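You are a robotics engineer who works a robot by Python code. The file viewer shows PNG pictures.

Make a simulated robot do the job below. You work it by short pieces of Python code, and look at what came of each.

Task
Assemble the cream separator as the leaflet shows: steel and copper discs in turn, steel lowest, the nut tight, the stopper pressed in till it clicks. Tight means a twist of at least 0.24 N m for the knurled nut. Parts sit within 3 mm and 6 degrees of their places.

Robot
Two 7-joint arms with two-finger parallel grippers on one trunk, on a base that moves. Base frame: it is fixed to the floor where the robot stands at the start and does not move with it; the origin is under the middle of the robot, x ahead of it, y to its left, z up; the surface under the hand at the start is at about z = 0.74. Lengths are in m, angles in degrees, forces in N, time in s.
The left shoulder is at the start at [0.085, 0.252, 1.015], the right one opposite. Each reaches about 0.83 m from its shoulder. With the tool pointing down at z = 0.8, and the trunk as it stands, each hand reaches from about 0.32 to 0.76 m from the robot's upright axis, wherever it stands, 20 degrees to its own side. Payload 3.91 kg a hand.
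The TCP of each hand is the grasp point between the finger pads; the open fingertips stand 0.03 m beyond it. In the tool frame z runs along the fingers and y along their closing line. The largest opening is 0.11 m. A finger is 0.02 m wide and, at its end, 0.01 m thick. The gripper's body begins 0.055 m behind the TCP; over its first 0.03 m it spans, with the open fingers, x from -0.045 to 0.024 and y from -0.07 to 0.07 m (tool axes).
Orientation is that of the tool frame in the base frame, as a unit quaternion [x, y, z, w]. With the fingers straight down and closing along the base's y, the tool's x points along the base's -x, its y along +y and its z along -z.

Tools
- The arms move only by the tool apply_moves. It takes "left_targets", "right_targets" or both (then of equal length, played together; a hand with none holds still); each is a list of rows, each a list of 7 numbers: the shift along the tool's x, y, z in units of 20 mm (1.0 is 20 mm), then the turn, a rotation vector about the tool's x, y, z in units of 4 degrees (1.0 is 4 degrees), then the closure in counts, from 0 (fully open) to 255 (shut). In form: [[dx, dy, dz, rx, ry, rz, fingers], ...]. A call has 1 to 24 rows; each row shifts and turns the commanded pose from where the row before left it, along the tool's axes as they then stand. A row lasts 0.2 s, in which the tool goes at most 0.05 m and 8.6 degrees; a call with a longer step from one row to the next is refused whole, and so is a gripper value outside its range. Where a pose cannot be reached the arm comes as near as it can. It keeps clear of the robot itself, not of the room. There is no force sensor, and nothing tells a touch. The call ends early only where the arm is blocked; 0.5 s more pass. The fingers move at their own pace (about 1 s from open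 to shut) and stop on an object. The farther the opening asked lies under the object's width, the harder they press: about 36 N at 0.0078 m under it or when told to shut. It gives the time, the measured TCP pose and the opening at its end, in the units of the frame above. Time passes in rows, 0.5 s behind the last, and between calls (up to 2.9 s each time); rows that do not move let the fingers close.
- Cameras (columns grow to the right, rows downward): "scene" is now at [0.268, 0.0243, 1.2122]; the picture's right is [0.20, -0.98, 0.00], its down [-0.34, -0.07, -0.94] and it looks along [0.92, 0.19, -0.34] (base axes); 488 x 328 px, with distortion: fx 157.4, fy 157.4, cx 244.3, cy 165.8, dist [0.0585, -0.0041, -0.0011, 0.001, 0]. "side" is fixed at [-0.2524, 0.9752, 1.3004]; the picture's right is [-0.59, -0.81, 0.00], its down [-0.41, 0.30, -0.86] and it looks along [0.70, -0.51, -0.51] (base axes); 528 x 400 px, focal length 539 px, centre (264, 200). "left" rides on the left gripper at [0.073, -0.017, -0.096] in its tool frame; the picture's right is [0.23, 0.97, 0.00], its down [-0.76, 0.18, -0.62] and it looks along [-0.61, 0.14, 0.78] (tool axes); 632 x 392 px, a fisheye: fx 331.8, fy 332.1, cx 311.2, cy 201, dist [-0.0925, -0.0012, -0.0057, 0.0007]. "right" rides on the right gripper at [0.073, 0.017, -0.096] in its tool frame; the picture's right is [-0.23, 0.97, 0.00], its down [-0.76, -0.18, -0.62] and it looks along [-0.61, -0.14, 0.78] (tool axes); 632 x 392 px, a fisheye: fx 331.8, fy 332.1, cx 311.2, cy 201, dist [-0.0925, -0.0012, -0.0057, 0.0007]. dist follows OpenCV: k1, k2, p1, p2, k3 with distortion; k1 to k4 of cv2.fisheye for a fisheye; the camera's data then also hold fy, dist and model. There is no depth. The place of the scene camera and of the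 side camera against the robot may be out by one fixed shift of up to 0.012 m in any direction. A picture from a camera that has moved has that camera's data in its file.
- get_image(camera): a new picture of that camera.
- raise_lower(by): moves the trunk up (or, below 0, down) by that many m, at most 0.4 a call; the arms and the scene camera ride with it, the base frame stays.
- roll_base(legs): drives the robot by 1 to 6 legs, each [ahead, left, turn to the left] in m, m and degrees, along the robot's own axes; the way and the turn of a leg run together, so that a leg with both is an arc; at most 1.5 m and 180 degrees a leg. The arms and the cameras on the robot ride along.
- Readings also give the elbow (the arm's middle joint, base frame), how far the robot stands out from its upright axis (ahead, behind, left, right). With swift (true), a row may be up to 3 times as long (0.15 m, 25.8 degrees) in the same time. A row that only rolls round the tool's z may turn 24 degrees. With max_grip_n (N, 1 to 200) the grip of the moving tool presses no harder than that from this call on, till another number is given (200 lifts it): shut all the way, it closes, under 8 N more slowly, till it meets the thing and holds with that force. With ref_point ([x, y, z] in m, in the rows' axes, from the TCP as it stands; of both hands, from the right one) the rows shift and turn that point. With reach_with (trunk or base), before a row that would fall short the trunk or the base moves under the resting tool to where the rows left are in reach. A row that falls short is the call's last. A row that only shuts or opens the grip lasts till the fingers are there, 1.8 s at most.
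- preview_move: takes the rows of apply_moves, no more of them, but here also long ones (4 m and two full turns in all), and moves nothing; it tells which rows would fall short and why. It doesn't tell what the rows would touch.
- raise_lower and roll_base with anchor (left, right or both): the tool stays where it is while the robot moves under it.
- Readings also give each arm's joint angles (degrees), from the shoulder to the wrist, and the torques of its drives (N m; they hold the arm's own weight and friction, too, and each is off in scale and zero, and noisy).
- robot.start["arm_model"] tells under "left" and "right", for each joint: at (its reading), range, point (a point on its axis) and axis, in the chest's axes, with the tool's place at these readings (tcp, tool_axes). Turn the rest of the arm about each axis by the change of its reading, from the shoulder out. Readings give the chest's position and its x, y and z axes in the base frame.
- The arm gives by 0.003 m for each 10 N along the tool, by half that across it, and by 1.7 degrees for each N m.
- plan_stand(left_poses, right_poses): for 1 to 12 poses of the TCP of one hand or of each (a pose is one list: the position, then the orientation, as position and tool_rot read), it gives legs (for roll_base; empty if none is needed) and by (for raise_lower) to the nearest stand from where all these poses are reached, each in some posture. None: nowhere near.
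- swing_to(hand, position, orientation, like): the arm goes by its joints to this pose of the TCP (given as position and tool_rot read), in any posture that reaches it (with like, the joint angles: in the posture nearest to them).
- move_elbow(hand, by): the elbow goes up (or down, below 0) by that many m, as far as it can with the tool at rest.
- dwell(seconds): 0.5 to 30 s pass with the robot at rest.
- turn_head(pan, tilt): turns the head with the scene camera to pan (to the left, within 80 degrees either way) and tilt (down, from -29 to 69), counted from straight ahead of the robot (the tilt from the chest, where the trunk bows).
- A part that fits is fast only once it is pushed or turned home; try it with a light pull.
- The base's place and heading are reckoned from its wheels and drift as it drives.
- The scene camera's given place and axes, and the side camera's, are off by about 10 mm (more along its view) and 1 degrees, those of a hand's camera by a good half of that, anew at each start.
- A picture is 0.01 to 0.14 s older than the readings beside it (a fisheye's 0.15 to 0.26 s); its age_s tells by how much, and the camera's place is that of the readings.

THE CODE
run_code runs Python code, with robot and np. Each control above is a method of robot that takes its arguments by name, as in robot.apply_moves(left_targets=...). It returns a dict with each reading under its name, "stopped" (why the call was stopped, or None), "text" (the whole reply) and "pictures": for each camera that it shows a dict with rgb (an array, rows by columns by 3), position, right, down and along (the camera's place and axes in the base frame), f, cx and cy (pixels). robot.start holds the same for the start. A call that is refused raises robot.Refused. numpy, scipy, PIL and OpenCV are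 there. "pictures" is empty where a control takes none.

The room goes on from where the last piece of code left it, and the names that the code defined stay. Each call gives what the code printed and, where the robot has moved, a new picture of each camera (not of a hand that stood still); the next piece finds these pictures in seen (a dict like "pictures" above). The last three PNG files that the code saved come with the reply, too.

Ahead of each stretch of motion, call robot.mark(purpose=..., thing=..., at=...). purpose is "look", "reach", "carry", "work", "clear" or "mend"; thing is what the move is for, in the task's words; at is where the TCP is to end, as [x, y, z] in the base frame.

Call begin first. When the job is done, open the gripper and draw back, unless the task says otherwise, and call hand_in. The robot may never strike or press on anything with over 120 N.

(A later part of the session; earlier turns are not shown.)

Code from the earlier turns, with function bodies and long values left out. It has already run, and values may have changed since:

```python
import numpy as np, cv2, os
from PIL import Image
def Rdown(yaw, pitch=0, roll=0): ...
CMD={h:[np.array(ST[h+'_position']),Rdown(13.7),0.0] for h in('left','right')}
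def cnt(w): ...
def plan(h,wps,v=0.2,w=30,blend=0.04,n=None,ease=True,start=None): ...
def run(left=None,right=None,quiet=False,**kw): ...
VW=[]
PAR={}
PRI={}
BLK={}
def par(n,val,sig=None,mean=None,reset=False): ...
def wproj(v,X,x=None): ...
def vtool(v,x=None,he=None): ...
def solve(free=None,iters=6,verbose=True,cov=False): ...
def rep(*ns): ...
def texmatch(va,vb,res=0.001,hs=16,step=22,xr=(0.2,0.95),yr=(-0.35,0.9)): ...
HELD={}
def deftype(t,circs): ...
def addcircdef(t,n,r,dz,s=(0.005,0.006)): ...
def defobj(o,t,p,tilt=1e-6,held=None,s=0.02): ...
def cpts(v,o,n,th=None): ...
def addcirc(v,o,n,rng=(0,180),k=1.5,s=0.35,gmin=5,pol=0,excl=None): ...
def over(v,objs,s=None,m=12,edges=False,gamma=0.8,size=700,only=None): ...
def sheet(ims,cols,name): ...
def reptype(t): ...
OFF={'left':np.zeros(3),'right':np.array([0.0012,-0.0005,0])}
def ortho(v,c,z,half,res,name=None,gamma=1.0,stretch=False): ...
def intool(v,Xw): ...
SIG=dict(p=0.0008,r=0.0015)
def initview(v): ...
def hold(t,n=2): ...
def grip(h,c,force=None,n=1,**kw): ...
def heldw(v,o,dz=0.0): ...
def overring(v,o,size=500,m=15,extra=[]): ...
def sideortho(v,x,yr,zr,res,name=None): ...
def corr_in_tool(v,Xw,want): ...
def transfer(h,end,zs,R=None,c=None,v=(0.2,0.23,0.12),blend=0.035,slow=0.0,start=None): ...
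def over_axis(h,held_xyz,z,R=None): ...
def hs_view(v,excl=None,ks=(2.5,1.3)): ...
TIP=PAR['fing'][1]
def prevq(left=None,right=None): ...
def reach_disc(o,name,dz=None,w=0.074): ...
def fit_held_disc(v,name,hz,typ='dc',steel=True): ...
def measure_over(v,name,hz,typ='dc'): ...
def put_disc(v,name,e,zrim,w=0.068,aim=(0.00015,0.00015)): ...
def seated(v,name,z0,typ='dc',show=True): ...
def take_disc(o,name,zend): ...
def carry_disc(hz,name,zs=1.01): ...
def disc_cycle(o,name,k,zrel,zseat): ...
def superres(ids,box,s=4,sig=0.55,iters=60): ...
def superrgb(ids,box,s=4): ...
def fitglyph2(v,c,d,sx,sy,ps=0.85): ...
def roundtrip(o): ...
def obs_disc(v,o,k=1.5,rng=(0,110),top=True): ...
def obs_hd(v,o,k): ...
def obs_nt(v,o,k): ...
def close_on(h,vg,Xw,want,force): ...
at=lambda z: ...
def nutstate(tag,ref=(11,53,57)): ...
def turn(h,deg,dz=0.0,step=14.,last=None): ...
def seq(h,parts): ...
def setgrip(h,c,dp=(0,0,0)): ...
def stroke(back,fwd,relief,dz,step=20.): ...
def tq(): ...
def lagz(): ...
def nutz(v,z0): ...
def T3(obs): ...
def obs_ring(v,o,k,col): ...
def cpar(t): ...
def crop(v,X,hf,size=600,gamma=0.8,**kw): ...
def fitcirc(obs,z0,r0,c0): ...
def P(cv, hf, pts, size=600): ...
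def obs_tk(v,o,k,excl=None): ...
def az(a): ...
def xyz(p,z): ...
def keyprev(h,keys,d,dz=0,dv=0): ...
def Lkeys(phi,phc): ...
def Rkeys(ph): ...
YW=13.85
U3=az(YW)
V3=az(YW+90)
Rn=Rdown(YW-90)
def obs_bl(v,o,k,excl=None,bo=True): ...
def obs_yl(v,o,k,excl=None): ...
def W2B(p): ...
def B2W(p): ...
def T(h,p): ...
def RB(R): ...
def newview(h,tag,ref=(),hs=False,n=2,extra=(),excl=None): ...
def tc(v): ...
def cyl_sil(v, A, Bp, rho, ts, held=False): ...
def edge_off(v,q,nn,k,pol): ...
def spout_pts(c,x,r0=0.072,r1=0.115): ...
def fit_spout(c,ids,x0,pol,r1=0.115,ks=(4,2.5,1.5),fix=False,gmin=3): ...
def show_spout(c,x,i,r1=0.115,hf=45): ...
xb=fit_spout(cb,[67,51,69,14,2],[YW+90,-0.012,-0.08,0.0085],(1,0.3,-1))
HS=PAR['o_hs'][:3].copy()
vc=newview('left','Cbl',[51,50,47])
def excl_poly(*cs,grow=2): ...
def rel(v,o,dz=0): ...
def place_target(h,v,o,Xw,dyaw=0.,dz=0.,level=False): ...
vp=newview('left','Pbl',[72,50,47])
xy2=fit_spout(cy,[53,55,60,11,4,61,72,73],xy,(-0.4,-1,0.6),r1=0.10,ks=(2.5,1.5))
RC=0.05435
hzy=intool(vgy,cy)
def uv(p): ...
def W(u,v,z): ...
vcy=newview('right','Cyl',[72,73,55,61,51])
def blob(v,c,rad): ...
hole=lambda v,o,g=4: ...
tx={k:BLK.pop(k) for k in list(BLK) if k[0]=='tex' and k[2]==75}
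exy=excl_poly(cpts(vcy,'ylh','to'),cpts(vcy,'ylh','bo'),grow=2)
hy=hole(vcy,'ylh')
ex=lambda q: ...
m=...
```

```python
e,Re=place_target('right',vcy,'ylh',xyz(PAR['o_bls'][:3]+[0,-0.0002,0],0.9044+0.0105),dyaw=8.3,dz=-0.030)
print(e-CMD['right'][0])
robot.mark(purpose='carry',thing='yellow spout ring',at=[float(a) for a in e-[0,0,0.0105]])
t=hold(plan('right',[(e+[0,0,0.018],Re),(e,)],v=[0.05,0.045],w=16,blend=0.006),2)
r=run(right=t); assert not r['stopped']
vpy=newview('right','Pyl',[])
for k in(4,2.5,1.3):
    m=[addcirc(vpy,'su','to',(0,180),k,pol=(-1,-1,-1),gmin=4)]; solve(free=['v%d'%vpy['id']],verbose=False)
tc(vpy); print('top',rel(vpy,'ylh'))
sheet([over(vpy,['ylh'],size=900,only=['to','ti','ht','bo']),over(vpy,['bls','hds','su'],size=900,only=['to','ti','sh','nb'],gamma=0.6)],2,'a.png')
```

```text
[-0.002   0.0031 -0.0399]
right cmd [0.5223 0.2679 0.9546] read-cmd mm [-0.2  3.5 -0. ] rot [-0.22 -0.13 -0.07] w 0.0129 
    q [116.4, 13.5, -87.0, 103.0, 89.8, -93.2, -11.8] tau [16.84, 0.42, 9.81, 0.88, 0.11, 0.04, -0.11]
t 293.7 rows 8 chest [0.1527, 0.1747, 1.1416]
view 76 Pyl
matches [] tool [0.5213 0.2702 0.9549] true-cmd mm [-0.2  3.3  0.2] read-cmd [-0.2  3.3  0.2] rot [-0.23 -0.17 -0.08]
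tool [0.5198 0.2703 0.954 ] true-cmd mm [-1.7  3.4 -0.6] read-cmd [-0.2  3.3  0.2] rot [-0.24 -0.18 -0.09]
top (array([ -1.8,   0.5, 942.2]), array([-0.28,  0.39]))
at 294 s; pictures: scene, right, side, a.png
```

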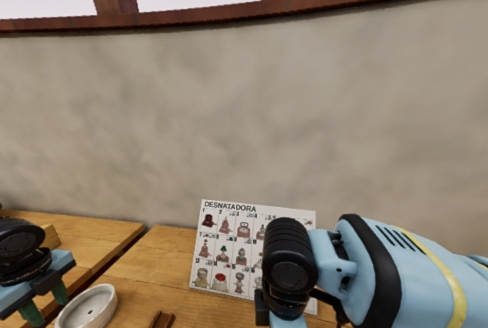

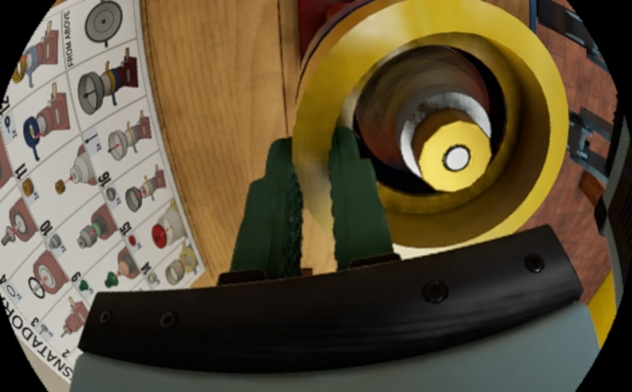

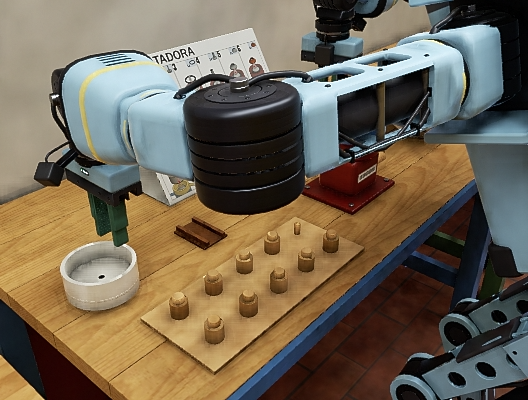

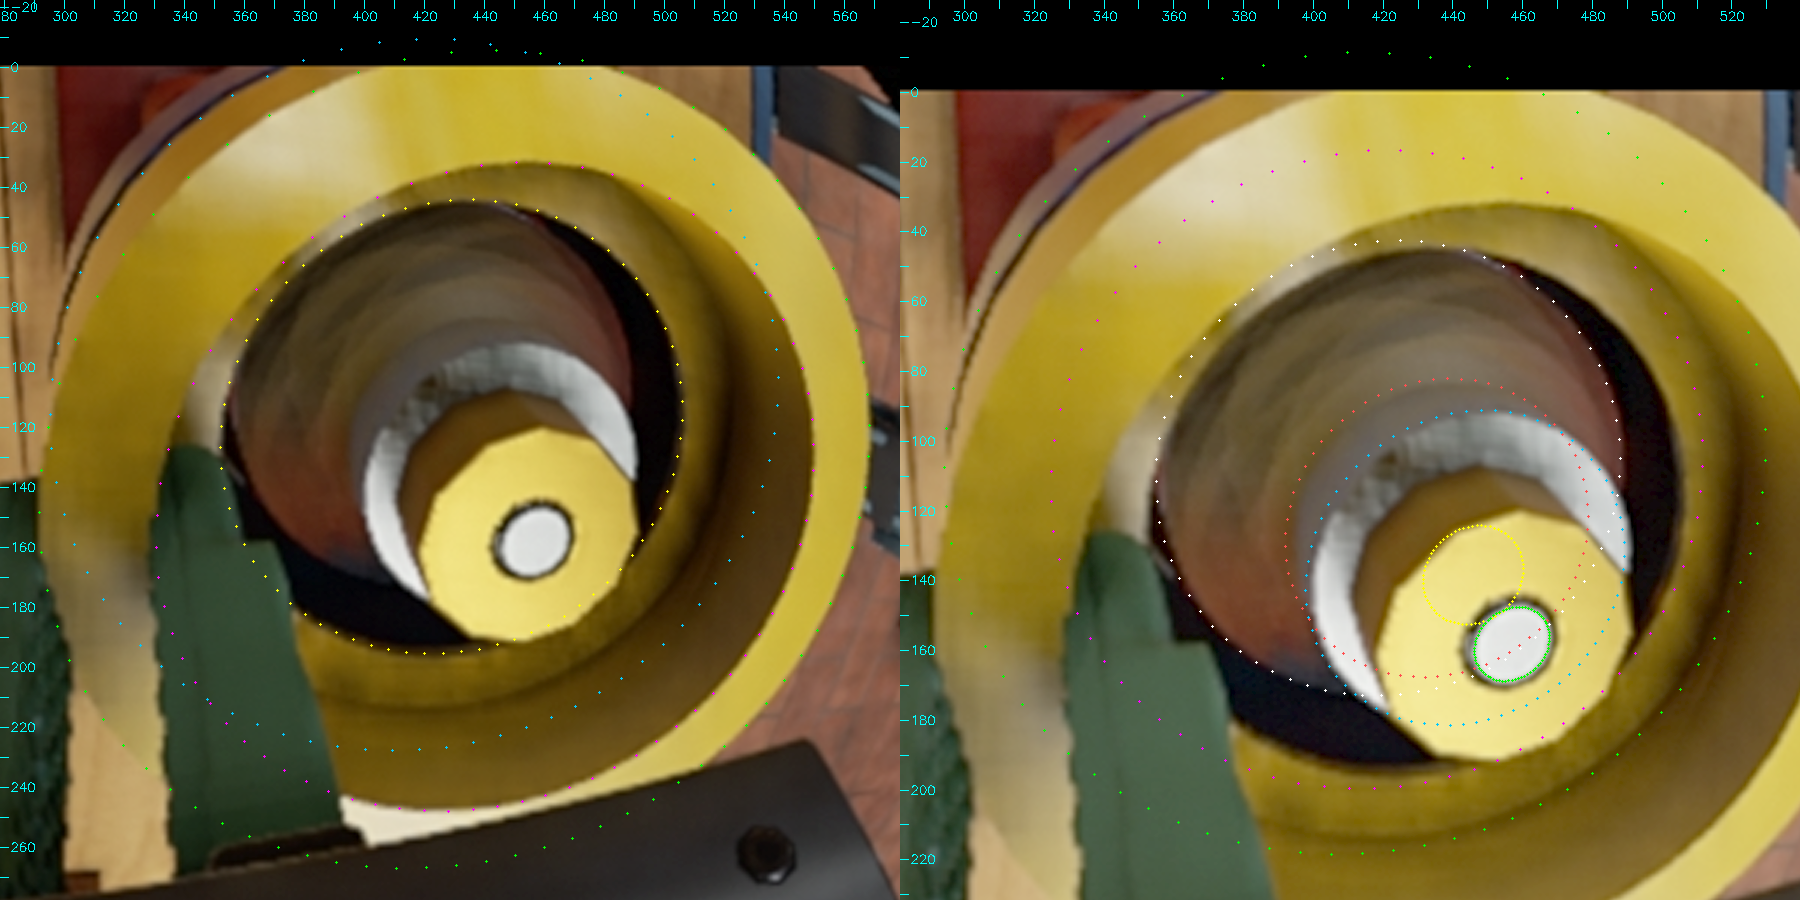

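```python
hyp=hole(vpy,'ylh'); exp_=lambda q: excl_poly(cpts(vpy,'ylh','to'),cpts(vpy,'ylh','bo'),grow=1)(q)&hyp(q)
defobj('hd2','hd',PAR['o_hds'][:3],s=0.002)
def exnut(v,g=3):
    pts=np.vstack([wproj(v,xyz(HS,z)+0.0175*np.array([az(a) for a in range(0,360,15)])) for z in(0.931,0.944)]); return excl_poly(pts,grow=g)
for k in(3,2,1.3):
    m=[]
    for v,e_ in((vcy,ex),(vpy,exp_)):
        en=exnut(v); m+=[addcirc(v,'hd2','to',(0,120),k,pol=-1,excl=lambda q:e_(q)|en(q)),addcirc(v,'hd2','sh',(100,180),k,pol=-1,excl=lambda q:e_(q)|en(q),gmin=3),addcirc(v,'su','to',(0,180),k,pol=(-1,-1,-1),gmin=4)]
    for v in (vc,vp):
        en=exnut(v); m+=[addcirc(v,'hd2','to',(0,120),k,excl=en,gmin=4),addcirc(v,'hd2','nb',(0,70),k,excl=en,gmin=4) if v is vp else 0,addcirc(v,'hd2','sh',(0,90),k,pol=-1,excl=en,gmin=4) if v is vp else 0]
    m.append(addcirc(vpy,'bls','to',(0,60),k,pol=1,excl=exp_,gmin=4))
    solve(free=['v75','v76','o_hd2','o_su','o_bls'],verbose=False)
print(m); tc(vcy); tc(vpy); rep('o_hd2','o_su','o_bls'); print('top',rel(vpy,'ylh'),'vs blue',np.round((heldw(vpy,'ylh',-0.03)-PAR['o_bls'][:3])*1000,1))
save={n:PAR[n].copy() for n in ['v75','v76','o_hd2','o_su','o_bls']}
for k in range(3):
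    m=[texmatch(VW[a],v) for a in(72,73,55,61,51) for v in (vcy,vpy)]; solve(free=list(save),verbose=False)
print(m); tc(vcy); tc(vpy); rep('o_hd2','o_su','o_bls'); print('top',rel(vpy,'ylh'),'vs blue',np.round((heldw(vpy,'ylh',-0.03)-PAR['o_bls'][:3])*1000,1))
sheet([over(vpy,['bls','hd2','su'],size=900,only=['to','sh'],gamma=0.6),ortho(vpy,HS[:2]+0.1*U3[:2],0.7395,0.225,0.0005)],2,'a.png')
```

```text
[37, 23, 18, 48, 20, 21, 47, 0, 0, 42, 34, 42, 17]
tool [0.5233 0.2665 0.9962] true-cmd mm [-0.2  2.7  1.7] read-cmd [ 1.5  3.1 -0.5] rot [-0.19  0.09 -0.01]
tool [0.5207 0.2696 0.9546] true-cmd mm [-0.8  2.7 -0. ] read-cmd [-0.2  3.3  0.2] rot [-0.21 -0.17 -0.08]
o_hd2 [466.96 246.46 930.09  -0.    -0.  ] +- [0.08 0.05 0.11 0.   0.  ]
o_su [467.62 247.92 944.08   0.     0.  ] +- [0.1  0.07 0.09 0.   0.  ]
o_bls [467.22 248.05 903.7   -0.    -0.  ] +- [0.14 0.14 0.23 0.   0.  ]
top (array([ -0.9,  -0.3, 942.8]), array([-0.27,  0.36])) vs blue [-0.5 -0.5  9.1]
[3, 4, 4, 8, 7, 10, 18, 13, 15, 22]
tool [0.5237 0.2655 0.9972] true-cmd mm [0.2 1.7 2.6] read-cmd [ 1.5  3.1 -0.5] rot [-0.46 -0.17 -1.05]
tool [0.521  0.2695 0.9547] true-cmd mm [-0.5  2.5  0.1] read-cmd [-0.2  3.3  0.2] rot [-0.19 -0.04  0.02]
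o_hd2 [467.03 246.39 930.    -0.     0.  ] +- [0.07 0.04 0.1  0.   0.  ]
o_su [467.68 247.89 944.03   0.     0.  ] +- [0.09 0.06 0.08 0.   0.  ]
o_bls [467.47 247.8  903.72  -0.    -0.  ] +- [0.11 0.13 0.23 0.   0.  ]
top (array([ -0.6,  -0.5, 943. ]), array([-0.14,  0.34])) vs blue [-0.5 -0.4  9.3]
at 294 s; pictures: a.png
```

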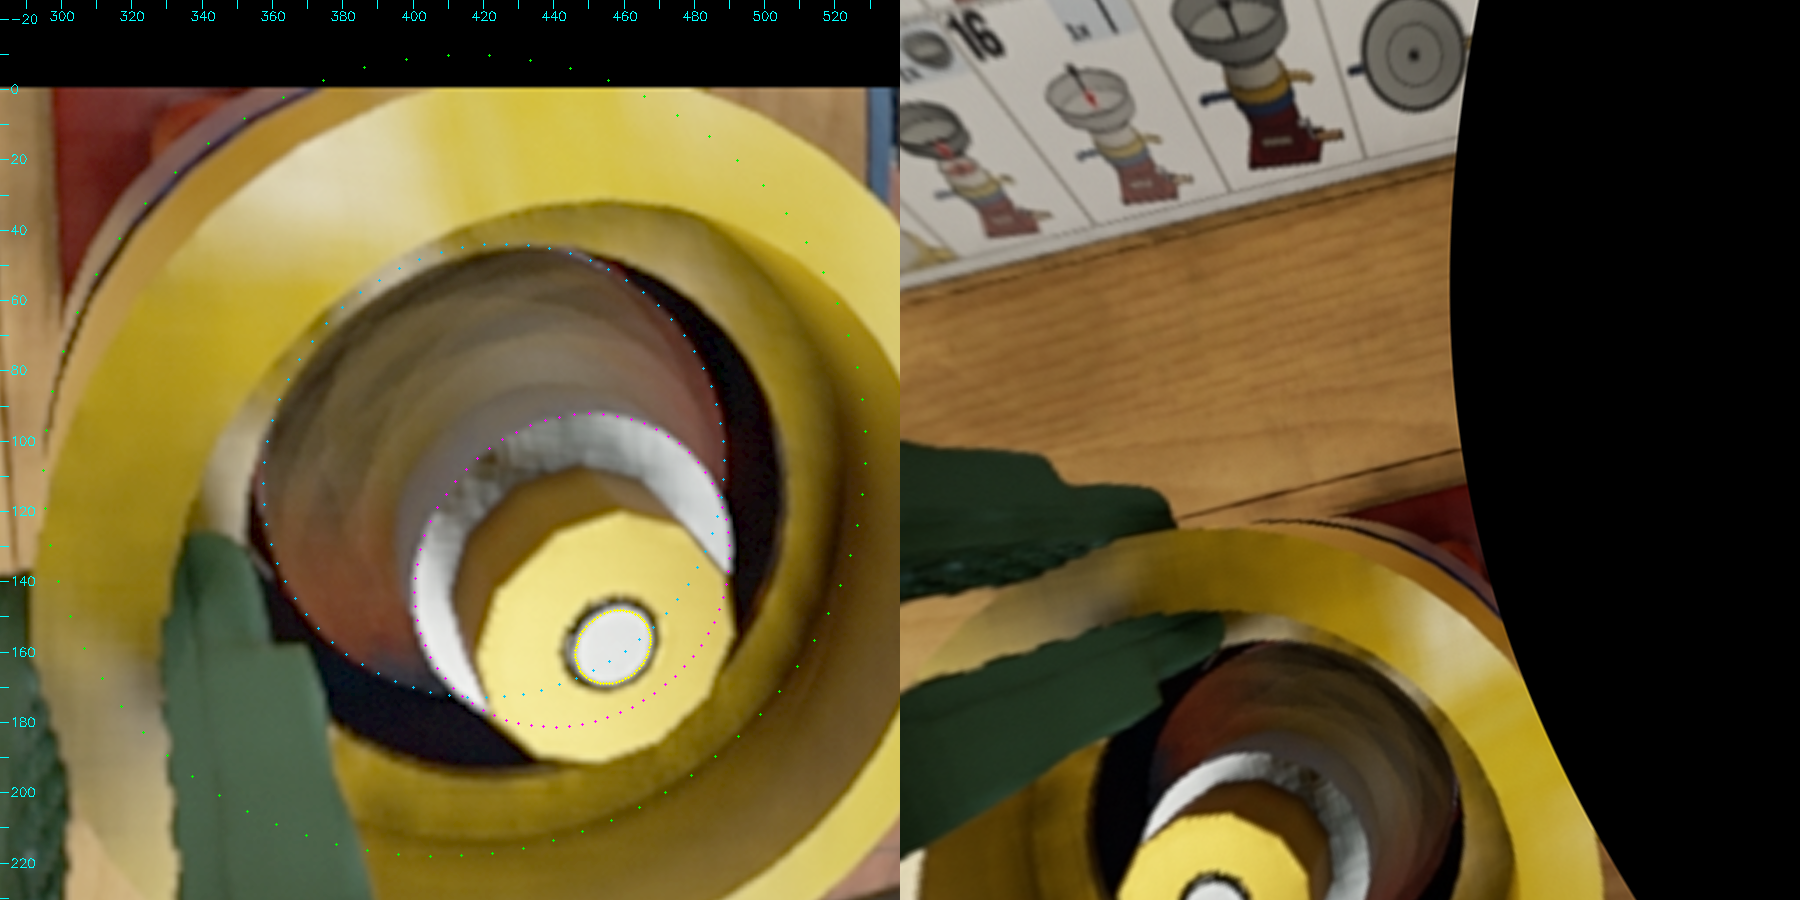

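```python
for key in [k for k in BLK if (k[0]=='tex' and k[2]==75) or (k[0]=='ci' and k[1]==75 and k[2] not in HELD)]: BLK.pop(key)
e=CMD['right'][0]+np.array([0.0005,0.0004,-0.0097])
robot.mark(purpose='carry',thing='yellow spout ring',at=[float(a) for a in e])
r=run(right=hold(plan('right',[(e,)],v=0.022),2)); assert not r['stopped']
vpy2=newview('right','Pyl2',[76,61,51])
defobj('ylp','yl',PAR['o_ylh'][:3],tilt=0.05,held='right',s=0.003)
for k in(3,2,1.3):
    v=vpy2; en=exnut(v); hp_=hole(v,'ylh')
    m=[addcirc(v,'hd2','to',(0,120),k,pol=-1,excl=en),addcirc(v,'su','to',(0,180),k,pol=(-1,-1,-1),gmin=4),addcirc(v,'ylp','to',(0,180),k,gmin=5),addcirc(v,'ylp','ti',(0,180),k,pol=(0.8,1,0.3),gmin=4)]
    solve(free=['v%d'%v['id'],'o_ylp'],verbose=False)
print(m); tc(vpy2); rep('o_ylh','o_ylp'); print('top',rel(vpy2,'ylp'),'vs blue',np.round((heldw(vpy2,'ylp',-0.03)-PAR['o_bls'][:3])*1000,1))
sheet([over(vpy2,['ylp'],size=900,only=['to','ti','ht','bo'])],1,'a.png')
```

```text
right cmd [0.5228 0.2683 0.9449] read-cmd mm [-0.3  2.5  0.6] rot [-0.1   0.06 -0.07] w 0.0129 
    q [115.4, 13.5, -87.5, 103.0, 88.9, -92.6, -12.0] tau [16.49, -0.04, 8.39, 0.16, 0.01, 0.0, -0.03]
t 295.0 rows 6 chest [0.1525, 0.1746, 1.1416]
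view 77 Pyl2
matches [39, 13, 22] tool [0.5212 0.2696 0.9458] true-cmd mm [-0.8  2.2  0.9] read-cmd [0.1 2.5 0.8] rot [-0.1   0.07  0.01]
[52, 22, 59, 68]
tool [0.5214 0.2697 0.9455] true-cmd mm [-0.6  2.4  0.5] read-cmd [0.1 2.5 0.8] rot [-0.09  0.09  0.  ]
o_ylh [-3.22 58.32 11.74  0.45  3.1 ] +- [0.06 0.09 0.14 2.75 3.11]
o_ylp [-3.2  58.37 11.82 -1.96 -1.74] +- [0.06 0.1  0.21 3.61 3.13]
top (array([ -0.3,  -0.2, 933.7]), array([0.23, 0.05])) vs blue [-0.5 -0.   0. ]
at 295 s; pictures: scene, right, side, a.png
```

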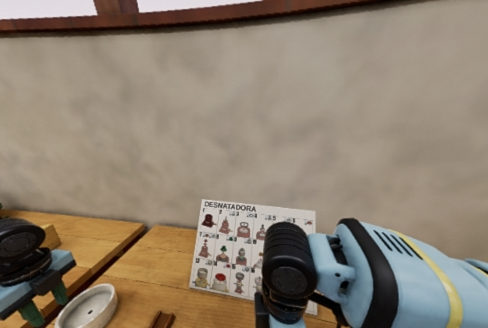

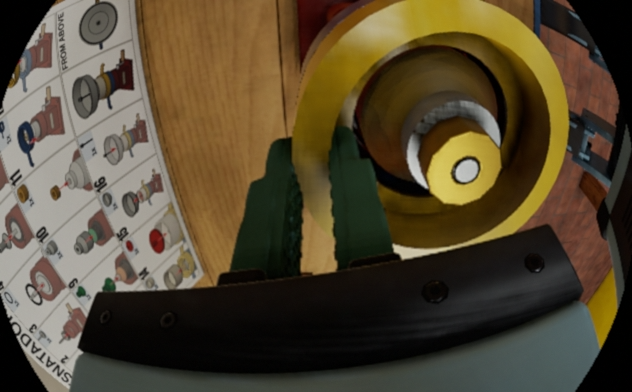

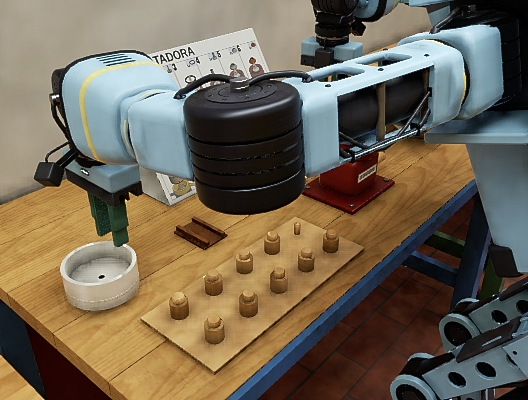

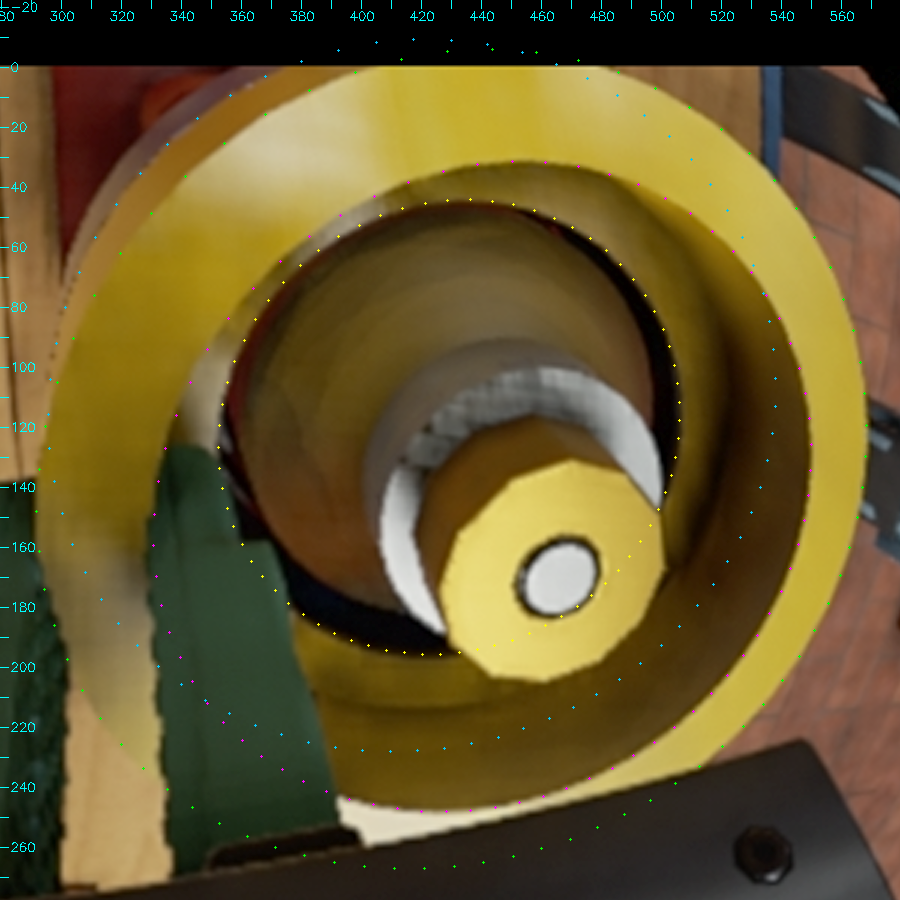

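```python
vlc=newview('left','Hcp',[67,69,14,16])
def obs_cp(v,o,k,excl=None): return [addcirc(v,o,'to',(70,180),k,pol=(-0.3,-0.6,-1),excl=excl,gmin=6),addcirc(v,o,'ti',(0,180),k,pol=1,excl=excl,gmin=4)]
for k in(3,1.5):
    m=obs_cp(vlc,'cp',k); solve(free=['v%d'%vlc['id'],'o_cp'],verbose=False)
print(m); tc(vlc); rep('o_cp'); cc=PAR['o_cp'][:3].copy()
deftype('ch',{'to':(0.005,0)}); defobj('ch','ch',xyz(cc,0.766),s=0.004)
for k in(3,1.5):
    m=[addcirc(VW[i],'ch','to',(0,180),k,pol=1,gmin=8) for i in(vlc['id'],51,2,16,3)]; solve(free=['o_ch','c_ch_to'],verbose=False)
print(m); rep('o_ch','c_ch_to')
gc=xyz(cc-RC*U3,cc[2]-0.021+TIP); offl=W2B(vtool(vlc)[0])-vlc['cmd']; OFF['left']=0.5*(offl+np.array([-0.0013,0.001,0.0008])); print(OFF['left'])
p,R,_=CMD['right']; st=[p,R,cnt(0.024)]
eR=T('right',W(0.10,-0.13,1.03))
robot.mark(purpose='clear',thing='yellow spout ring (the left hand reaches for the white cup meanwhile)',at=[float(a) for a in eR])
tr=hold([tuple(st)]*3+plan('right',[(p+[0,0,0.025],),(xyz(p,1.02),),(eR,Rdown(100),cnt(0.03))],v=[0.07,0.14,0.18],blend=[0.002,0.025],start=st),2)
e=T('left',gc); tl=hold(plan('left',[(e+[0,0,0.05],RB(Rn)),(e,)],v=[0.08,0.06],blend=0.002),2)
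prevq(left=tl); prevq(right=tr)
r=run(left=tl,right=tr); assert not r['stopped']
vry=newview('right','Ry',[77,61,53,70])
vgc=newview('left','Gcp',[vlc['id'],16])
for k in(3,1.5):
    m=obs_cp(vgc,'cp',k); solve(free=['v%d'%vgc['id']],verbose=False)
print(m); tc(vgc); print('centre in tool',intool(vgc,cc)*1000)
defobj('yls','yl',xyz(heldw(vpy2,'ylp'),0.934),s=0.002)
sheet([over(vgc,['cp'],size=800,only=['to','ti']),over(vry,['yls','su'],size=800,only=['to','ti','bo'],m=80)],2,'a.png')
```

```text
view 78 Hcp
matches [8, 9, 11, 0] tool [0.3945 0.7884 0.8957] true-cmd mm [-1.   0.8  1. ] read-cmd [-1.   1.2  0.9] rot [-0.2  -0.27 -0.1 ]
[56, 103]
tool [0.3943 0.7892 0.8958] true-cmd mm [-1.2  1.6  1.1] read-cmd [-1.   1.2  0.9] rot [-0.24 -0.27 -0.2 ]
o_cp [447.1  801.56 795.42  -0.    -0.  ] +- [0.07 0.08 0.07 0.   0.  ]
[16, 16, 16, 0, 16]
o_ch [447.36 801.28 765.15  -0.    -0.  ] +- [0.13 0.09 0.22 0.   0.  ]
c_ch_to [ 4.5 -0. ] +- [0.07 0.  ]
[-0.0013  0.0013  0.001 ]
left cmd [0.3957 0.788  0.8038] read-cmd mm [-1.2  0.6 -0.4] rot [-0.21 -0.27 -0.12] w 0.0304 
    q [95.9, 81.2, -89.7, 93.3, 85.6, -69.2, -77.0] tau [10.41, 5.45, 8.09, 0.29, 0.05, -0.01, -0.04]
right cmd [0.597  0.1454 1.0296] read-cmd mm [0.5 1.1 0.7] rot [ 0.09 -0.07 -0.18] w 0.0296 
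    q [121.2, 33.8, -79.9, 106.3, 96.7, -100.9, -12.7] tau [17.09, -0.1, 8.87, -0.51, 0.08, 0.02, -0.15]
t 298.2 rows 14 chest [0.1525, 0.1747, 1.1419]
view 79 Ry
matches [21, 42, 16, 0] tool [0.5949 0.146  1.0298] true-cmd mm [-1.1  1.7  0.2] read-cmd [0.7 1.5 0.1] rot [ 0.08 -0.05 -0.2 ]
view 80 Gcp
matches [28, 0] tool [0.3937 0.7887 0.8034] true-cmd mm [-1.9  1.4 -0.4] read-cmd [-1.5  1.4  0. ] rot [-0.18 -0.27 -0.15]
[53, 97]
tool [0.3939 0.7889 0.8034] true-cmd mm [-1.7  1.6 -0.4] read-cmd [-1.5  1.4  0. ] rot [-0.2  -0.26 -0.19]
centre in tool [-0.1903 54.6388  8.1443]
at 298 s; pictures: scene, right, left, side, a.png
```

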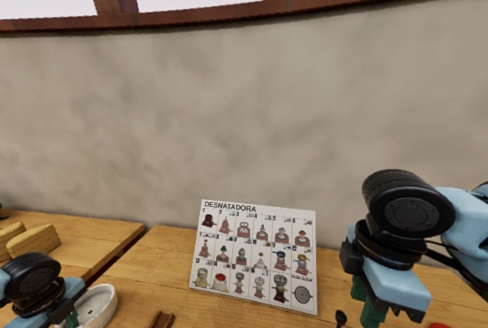

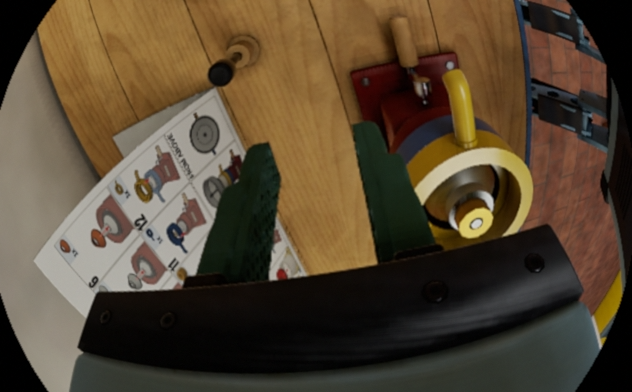

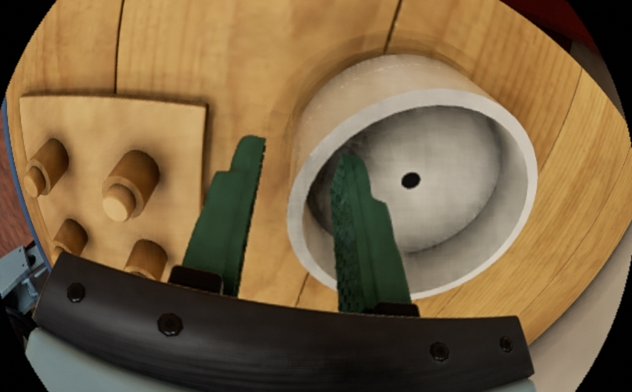

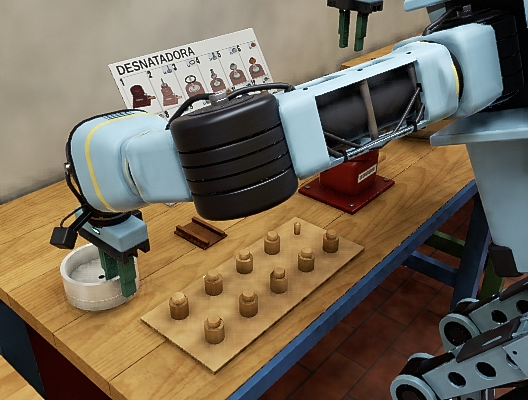

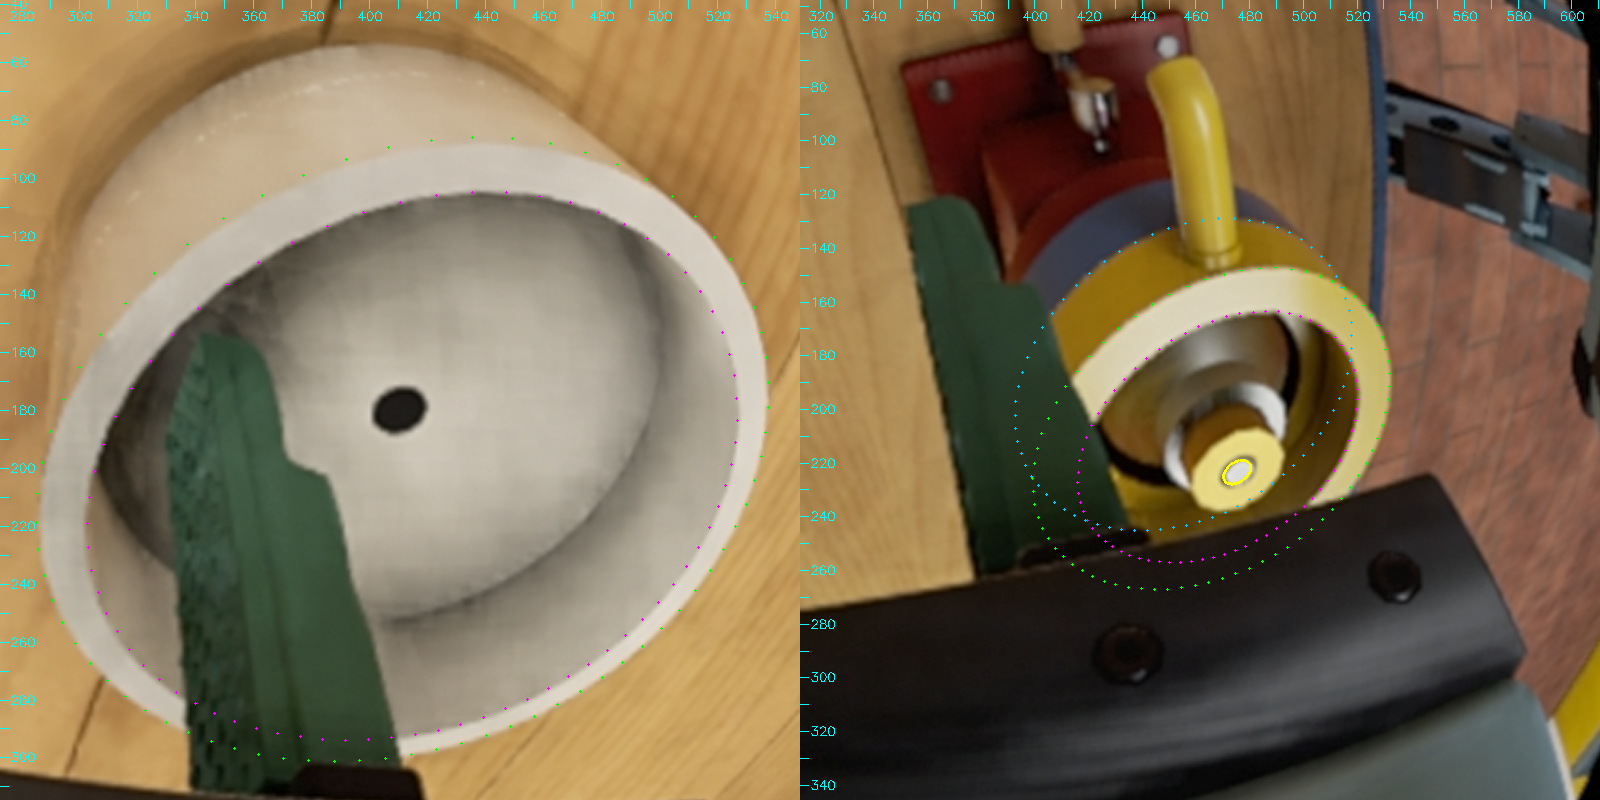

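```python
for k in(2,1.3):
    m=[addcirc(vry,'yls','to',(0,180),k,gmin=6),addcirc(vry,'yls','ti',(0,180),k,pol=1,gmin=6),addcirc(vry,'su','to',(0,180),k,pol=(-1,-1,-1),gmin=4)]
    solve(free=['v79','o_yls'],verbose=False)
print(m); rep('o_yls'); tc(vry)
x0=xy2.copy(); x0[0]=YW+270
xs_=fit_spout(PAR['o_yls'][:3],[79],x0,(-0.8,-1,0.2),r1=0.10,ks=(5,3,1.5),fix=True); print('yellow spout off by',xs_[0]-(YW+270))
x0=xb.copy(); xs2=fit_spout(xyz(HS,0.9044),[73],x0,(1,0.3,-1),ks=(5,3,1.5),fix=True); print('blue spout off by',xs2[0]-(YW+90))
for k in(3,1.5):
    m=[obs_cp(v,'cp',k) for v in(vgc,vlc)]+[addcirc(vgc,'cp','to',(0,180),k,pol=(-0.3,-0.6,-1),gmin=4),addcirc(vgc,'ch','to',(0,180),k,pol=1,gmin=8)]
    for key in [q for q in BLK if q[0]=='ci' and q[2]=='cp' and q[1] in(0,2,3,51,14) and q[3]!='bo']: BLK.pop(key)
    solve(free=['v78','v80','o_cp','c_cp_to','c_cp_ti','o_ch','c_ch_to'],verbose=False)
print(m); rep('o_cp','c_cp_to','c_cp_ti','o_ch'); cc=PAR['o_cp'][:3].copy(); tc(vgc); print('centre in tool',intool(vgc,cc)*1000)
sheet([cv2.resize(show_spout(PAR['o_yls'][:3],xs_,79,0.10,50),(600,600)),cv2.resize(show_spout(xyz(HS,0.9044),xs2,73,0.115,70),(600,600)),over(vgc,['cp','ch'],size=600,only=['to','ti'])],3,'a.png')
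```

```text
[51, 47, 16]
o_yls [467.52 247.5  934.74   0.    -0.  ] +- [0.5  0.39 0.64 0.   0.  ]
tool [0.5954 0.1461 1.0296] true-cmd mm [-0.6  1.7  0. ] read-cmd [0.7 1.5 0.1] rot [ 0.09  0.03 -0.18]
spout [284.71    -0.0104  -0.1215   0.0082] rms 1.84 n 23
yellow spout off by 0.859986696496037
spout [103.6548  -0.012   -0.0665   0.008 ] rms 0.5 n 15
blue spout off by -0.1952131964724373
[[52, 97], [56, 102], 99, 17]
o_cp [447.2  801.52 795.44   0.    -0.  ] +- [0.09 0.1  0.08 0.   0.  ]
c_cp_to [57.89 -0.  ] +- [0.09 0.  ]
c_cp_ti [51.73 -0.11] +- [0.09 0.09]
o_ch [447.3  801.39 765.26  -0.    -0.  ] +- [0.16 0.12 0.21 0.   0.  ]
tool [0.3937 0.7892 0.8032] true-cmd mm [-1.8  1.9 -0.6] read-cmd [-1.5  1.4  0. ] rot [-0.2  -0.3  -0.22]
centre in tool [-0.555  54.8279  8.0326]
at 298 s; pictures: a.png
```

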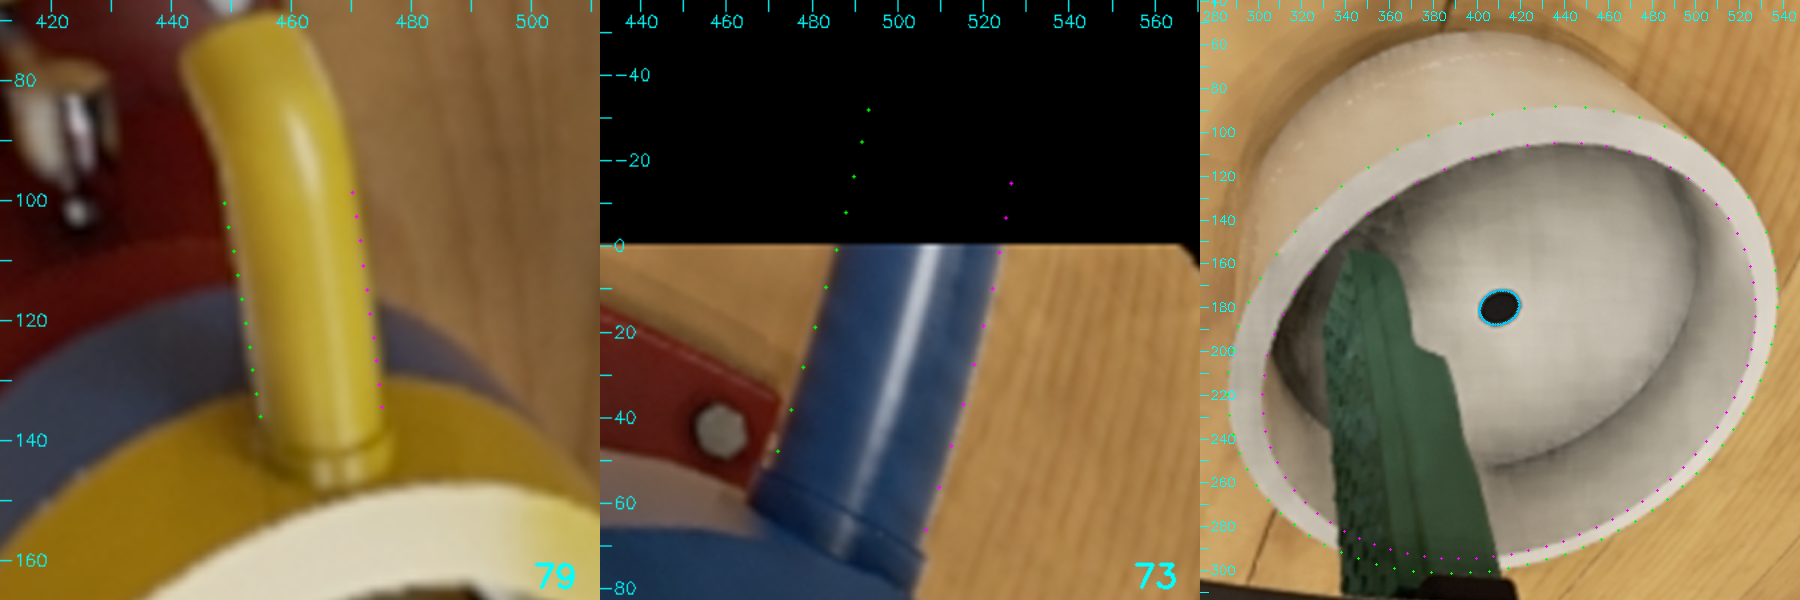

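```python
par('o_fl',[0.809,-0.131,0.749,0,0],np.array([0.02,0.02,0.02,1e-6,1e-6]),reset=True); deftype('fl',{'to':(0.046,0),'kt':(0.007,0.015),'kb':(0.007,0.003)})
def obs_fl(v,o,k,excl=None): return [addcirc(v,o,'to',(80,180),k,pol=(0,1,0.4),gmin=6,excl=excl),addcirc(v,o,'kt',(0,70),k,pol=(-1,-0.3,-0.2),gmin=3,excl=excl),addcirc(v,o,'kb',(0,60),k,pol=(1,0.3,0.2),gmin=3,excl=excl)]
for k in(4,2.5,1.3):
    m=[obs_fl(VW[i],'fl',k) for i in(70,52,15,11,53,2)]; solve(free=['o_fl']+cpar('fl'),verbose=False)
print(m); rep('o_fl'); reptype('fl'); fc=PAR['o_fl'][:3].copy()
hzc=intool(vgc,cc)
r=grip('left',255,force=26); print('width',r['left_grip_width'])
assert 0.003<r['left_grip_width']<0.010
p=CMD['left'][0]; OFF['left']=np.array([-0.0017,0.0015,0.0])
e=T('left',xyz(HS-Rn.apply(hzc*[1,1,0]),0.948+0.056+hzc[2]))
robot.mark(purpose='carry',thing='white cup (the right hand moves above the red float meanwhile)',at=[float(a) for a in xyz(e,0.984+hzc[2])])
tl=hold(plan('left',[(p+[0,0,0.10],),(xyz(e+0.22*V3+0.04*U3,1.03),),(xyz(e,1.036),),(e,)],v=[0.13,0.22,0.18,0.06],blend=[0.05,0.08,0.014]),2)
Rr=Rdown(45)
tr=hold(plan('right',[(T('right',W(0.19,-0.33,1.0)),Rdown(65)),(T('right',xyz(fc,0.87)),RB(Rr),cnt(0.032))],v=0.15,w=24,blend=0.08),2)
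print(len(tl),len(tr)); prevq(left=tl); prevq(right=tr)
r=run(left=tl,right=tr); assert not r['stopped']
vcc=newview('left','Ccp',[72,73,51,50])
defobj('cph','cp',hzc,tilt=0.05,held='left',s=0.004); PRI['o_cph'][1][2]=0.001
for k in(7,4,2.5,1.3):
    m=[addcirc(vcc,'cph','to',(60,180),k,pol=-1,gmin=5),addcirc(vcc,'cph','ti',(0,180),k,pol=1,gmin=4)]
    solve(free=['o_cph'],verbose=False)
print(m); rep('o_cph'); print('top',rel(vcc,'cph'))
sheet([over(vcc,['cph'],size=800,only=['to','ti','bo'],m=30),over(vcc,['yls','bls'],size=800,only=['to','bo'],m=30)],2,'a.png')
```

```text
[[33, 7, 5], [27, 7, 5], [29, 7, 5], [21, 7, 5], [19, 7, 5], [11, 0, 5]]
o_fl [ 809.87 -132.09  747.53   -0.      0.  ] +- [0.14 0.13 0.18 0.   0.  ]
c_fl_to [46.54 -0.  ] +- [0.15 0.  ]
c_fl_kt [ 6.43 15.01] +- [0.27 0.36]
c_fl_kb [8.11 3.53] +- [0.5  0.51]
left cmd [0.3957 0.788  0.8038] read-cmd mm [-1.1  0.6 -0.3] rot [-0.3  -0.2  -0.12] w 0.0039 
    q [95.9, 81.1, -89.7, 93.2, 85.5, -69.4, -77.0] tau [10.16, 5.78, 8.03, 0.71, -0.1, -0.05, 0.07]
t 299.9 rows 1 chest [0.1526, 0.1747, 1.1419]
width 0.0039
23 17
left cmd [0.4167 0.2347 1.012 ] read-cmd mm [-1.1  1.   0.6] rot [-0.16 -0.02 -0.12] w 0.0039 
    q [124.2, 12.8, -83.0, 122.1, 100.4, -93.3, 20.2] tau [15.69, 0.88, 8.59, -0.82, 0.09, -0.15, -0.05]
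right cmd [ 0.8116 -0.1321  0.8696] read-cmd mm [-0.3  2.5  0. ] rot [-0.26  0.02  0.1 ] w 0.0314 
    q [108.1, 47.4, -87.3, 57.8, 86.8, -83.6, -21.0] tau [18.51, 2.11, 7.28, 0.37, 0.0, 0.0, -0.08]
t 304.6 rows 23 chest [0.1538, 0.174, 1.1432]
view 81 Ccp
matches [29, 31, 46, 33] tool [0.4142 0.2355 1.0132] true-cmd mm [-1.5  1.6  1.2] read-cmd [-2.1  1.3  0.7] rot [-0.16 -0.13 -0.03]
[32, 44]
o_cph [-3.24 54.42  7.89 13.68 -7.66] +- [0.21 0.51 0.56 3.99 6.55]
top (array([   0.4,   -2.6, 1005.4]), array([0.52, 0.78]))
at 305 s; pictures: scene, right, left, side, a.png
```

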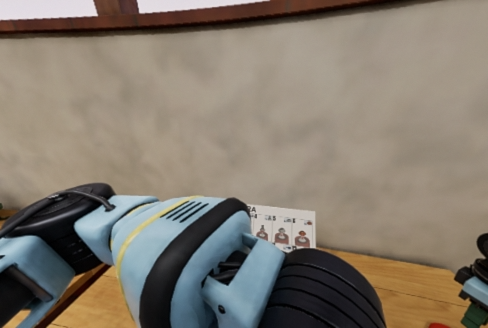

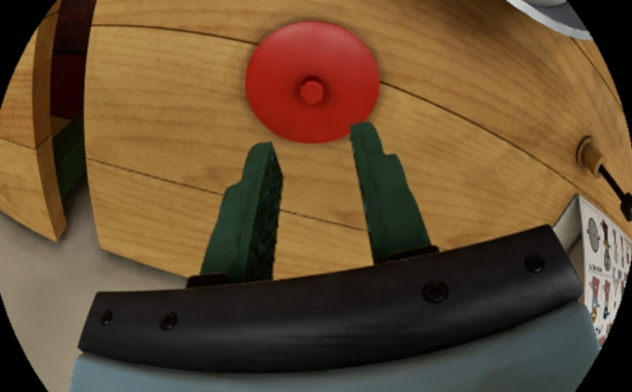

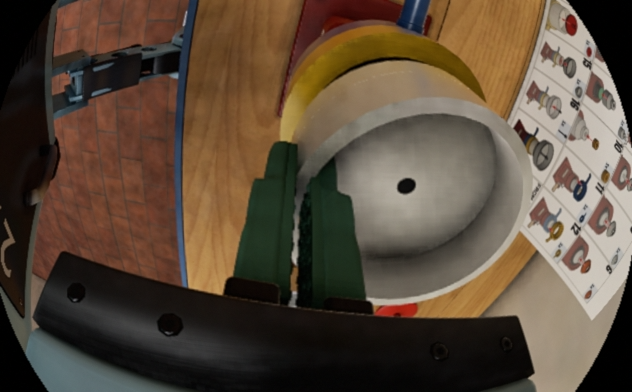

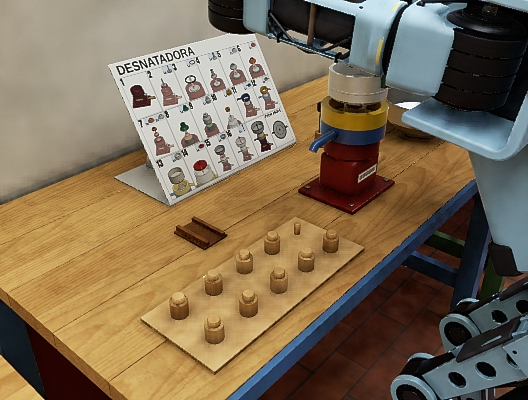

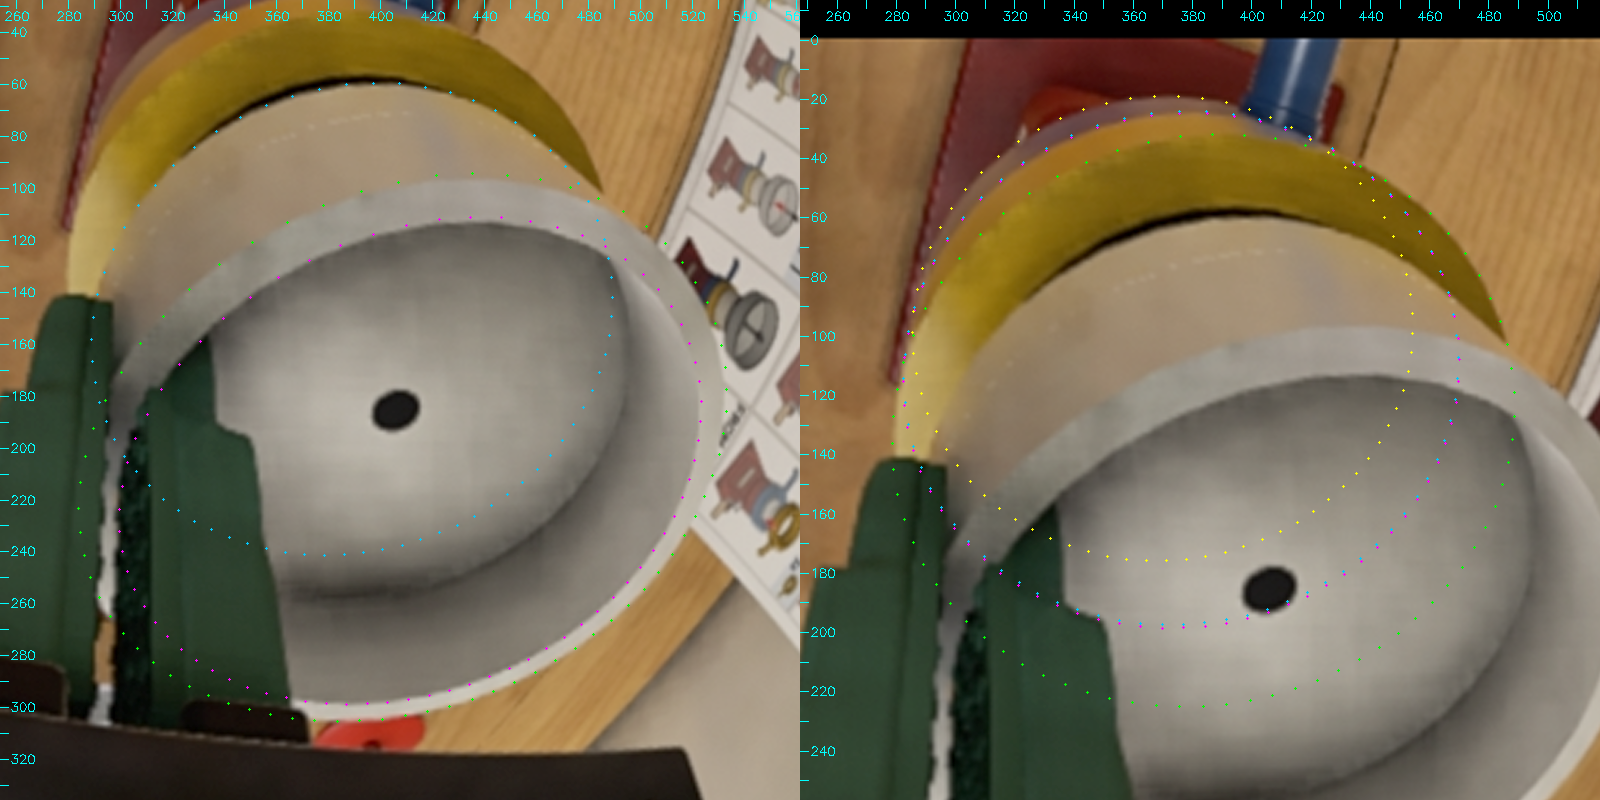

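```python
addcircdef('cp','ho',0.0045,-0.0302)
for k in(5,3,2,1.3):
    m=[addcirc(vcc,'cph','to',(115,180),k,pol=(-0.4,-0.7,-1),gmin=6),addcirc(vcc,'cph','ti',(0,75),k,pol=1,gmin=5),addcirc(vcc,'cph','ho',(0,180),k,pol=1,gmin=8)]
    BLK[('ci',vcc['id'],'cph','ti_near')]=BLK.pop(('ci',vcc['id'],'cph','ti'))
    m.append(addcirc(vcc,'cph','ti',(115,180),k,pol=1,gmin=4))
    solve(free=['o_cph'],verbose=False)
print(m); rep('o_cph'); print('top',rel(vcc,'cph'),'spigot',rel(vcc,'cph',-0.053))
exc=excl_poly(cpts(vcc,'cph','to'),cpts(vcc,'cph','bo'),grow=1)
for k in(3,2,1.3):
    m=[addcirc(vcc,'yls','to',(0,110),k,pol=(0.3,0.1,1),excl=exc,gmin=4),addcirc(vcc,'yls','ti',(0,35),k,pol=(1,0.8,0),excl=exc,gmin=8)]
    solve(free=['v%d'%vcc['id'],'o_yls','v79'],verbose=False)
print(m); tc(vcc); rep('o_yls'); print('top',rel(vcc,'cph'),'vs yellow',np.round((heldw(vcc,'cph',-0.05)-PAR['o_yls'][:3])*1000,1))
sheet([over(vcc,['cph'],size=900,only=['to','ti','bo','ho'],m=20),over(vcc,['yls'],size=900,only=['to','ti'],m=10)],2,'a.png')
```

```text
[26, 23, 16, 31]
o_cph [-4.27 54.01  8.3   0.75  0.76] +- [0.12 0.16 0.24 2.31 2.21]
top (array([   0.3,   -3.7, 1005. ]), array([-0.08,  0.13])) spigot (array([  0.3,  -3.8, 952. ]), array([-0.08,  0.13]))
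[28, 19]
tool [0.4143 0.2356 1.0133] true-cmd mm [-1.5  1.7  1.2] read-cmd [-2.1  1.3  0.7] rot [-0.17 -0.12 -0.03]
o_yls [467.49 247.47 934.71   0.    -0.  ] +- [0.18 0.14 0.24 0.   0.  ]
top (array([   0.3,   -3.7, 1005.1]), array([-0.07,  0.14])) vs yellow [ 0.3 -3.3 20.3]
at 305 s; pictures: a.png
```

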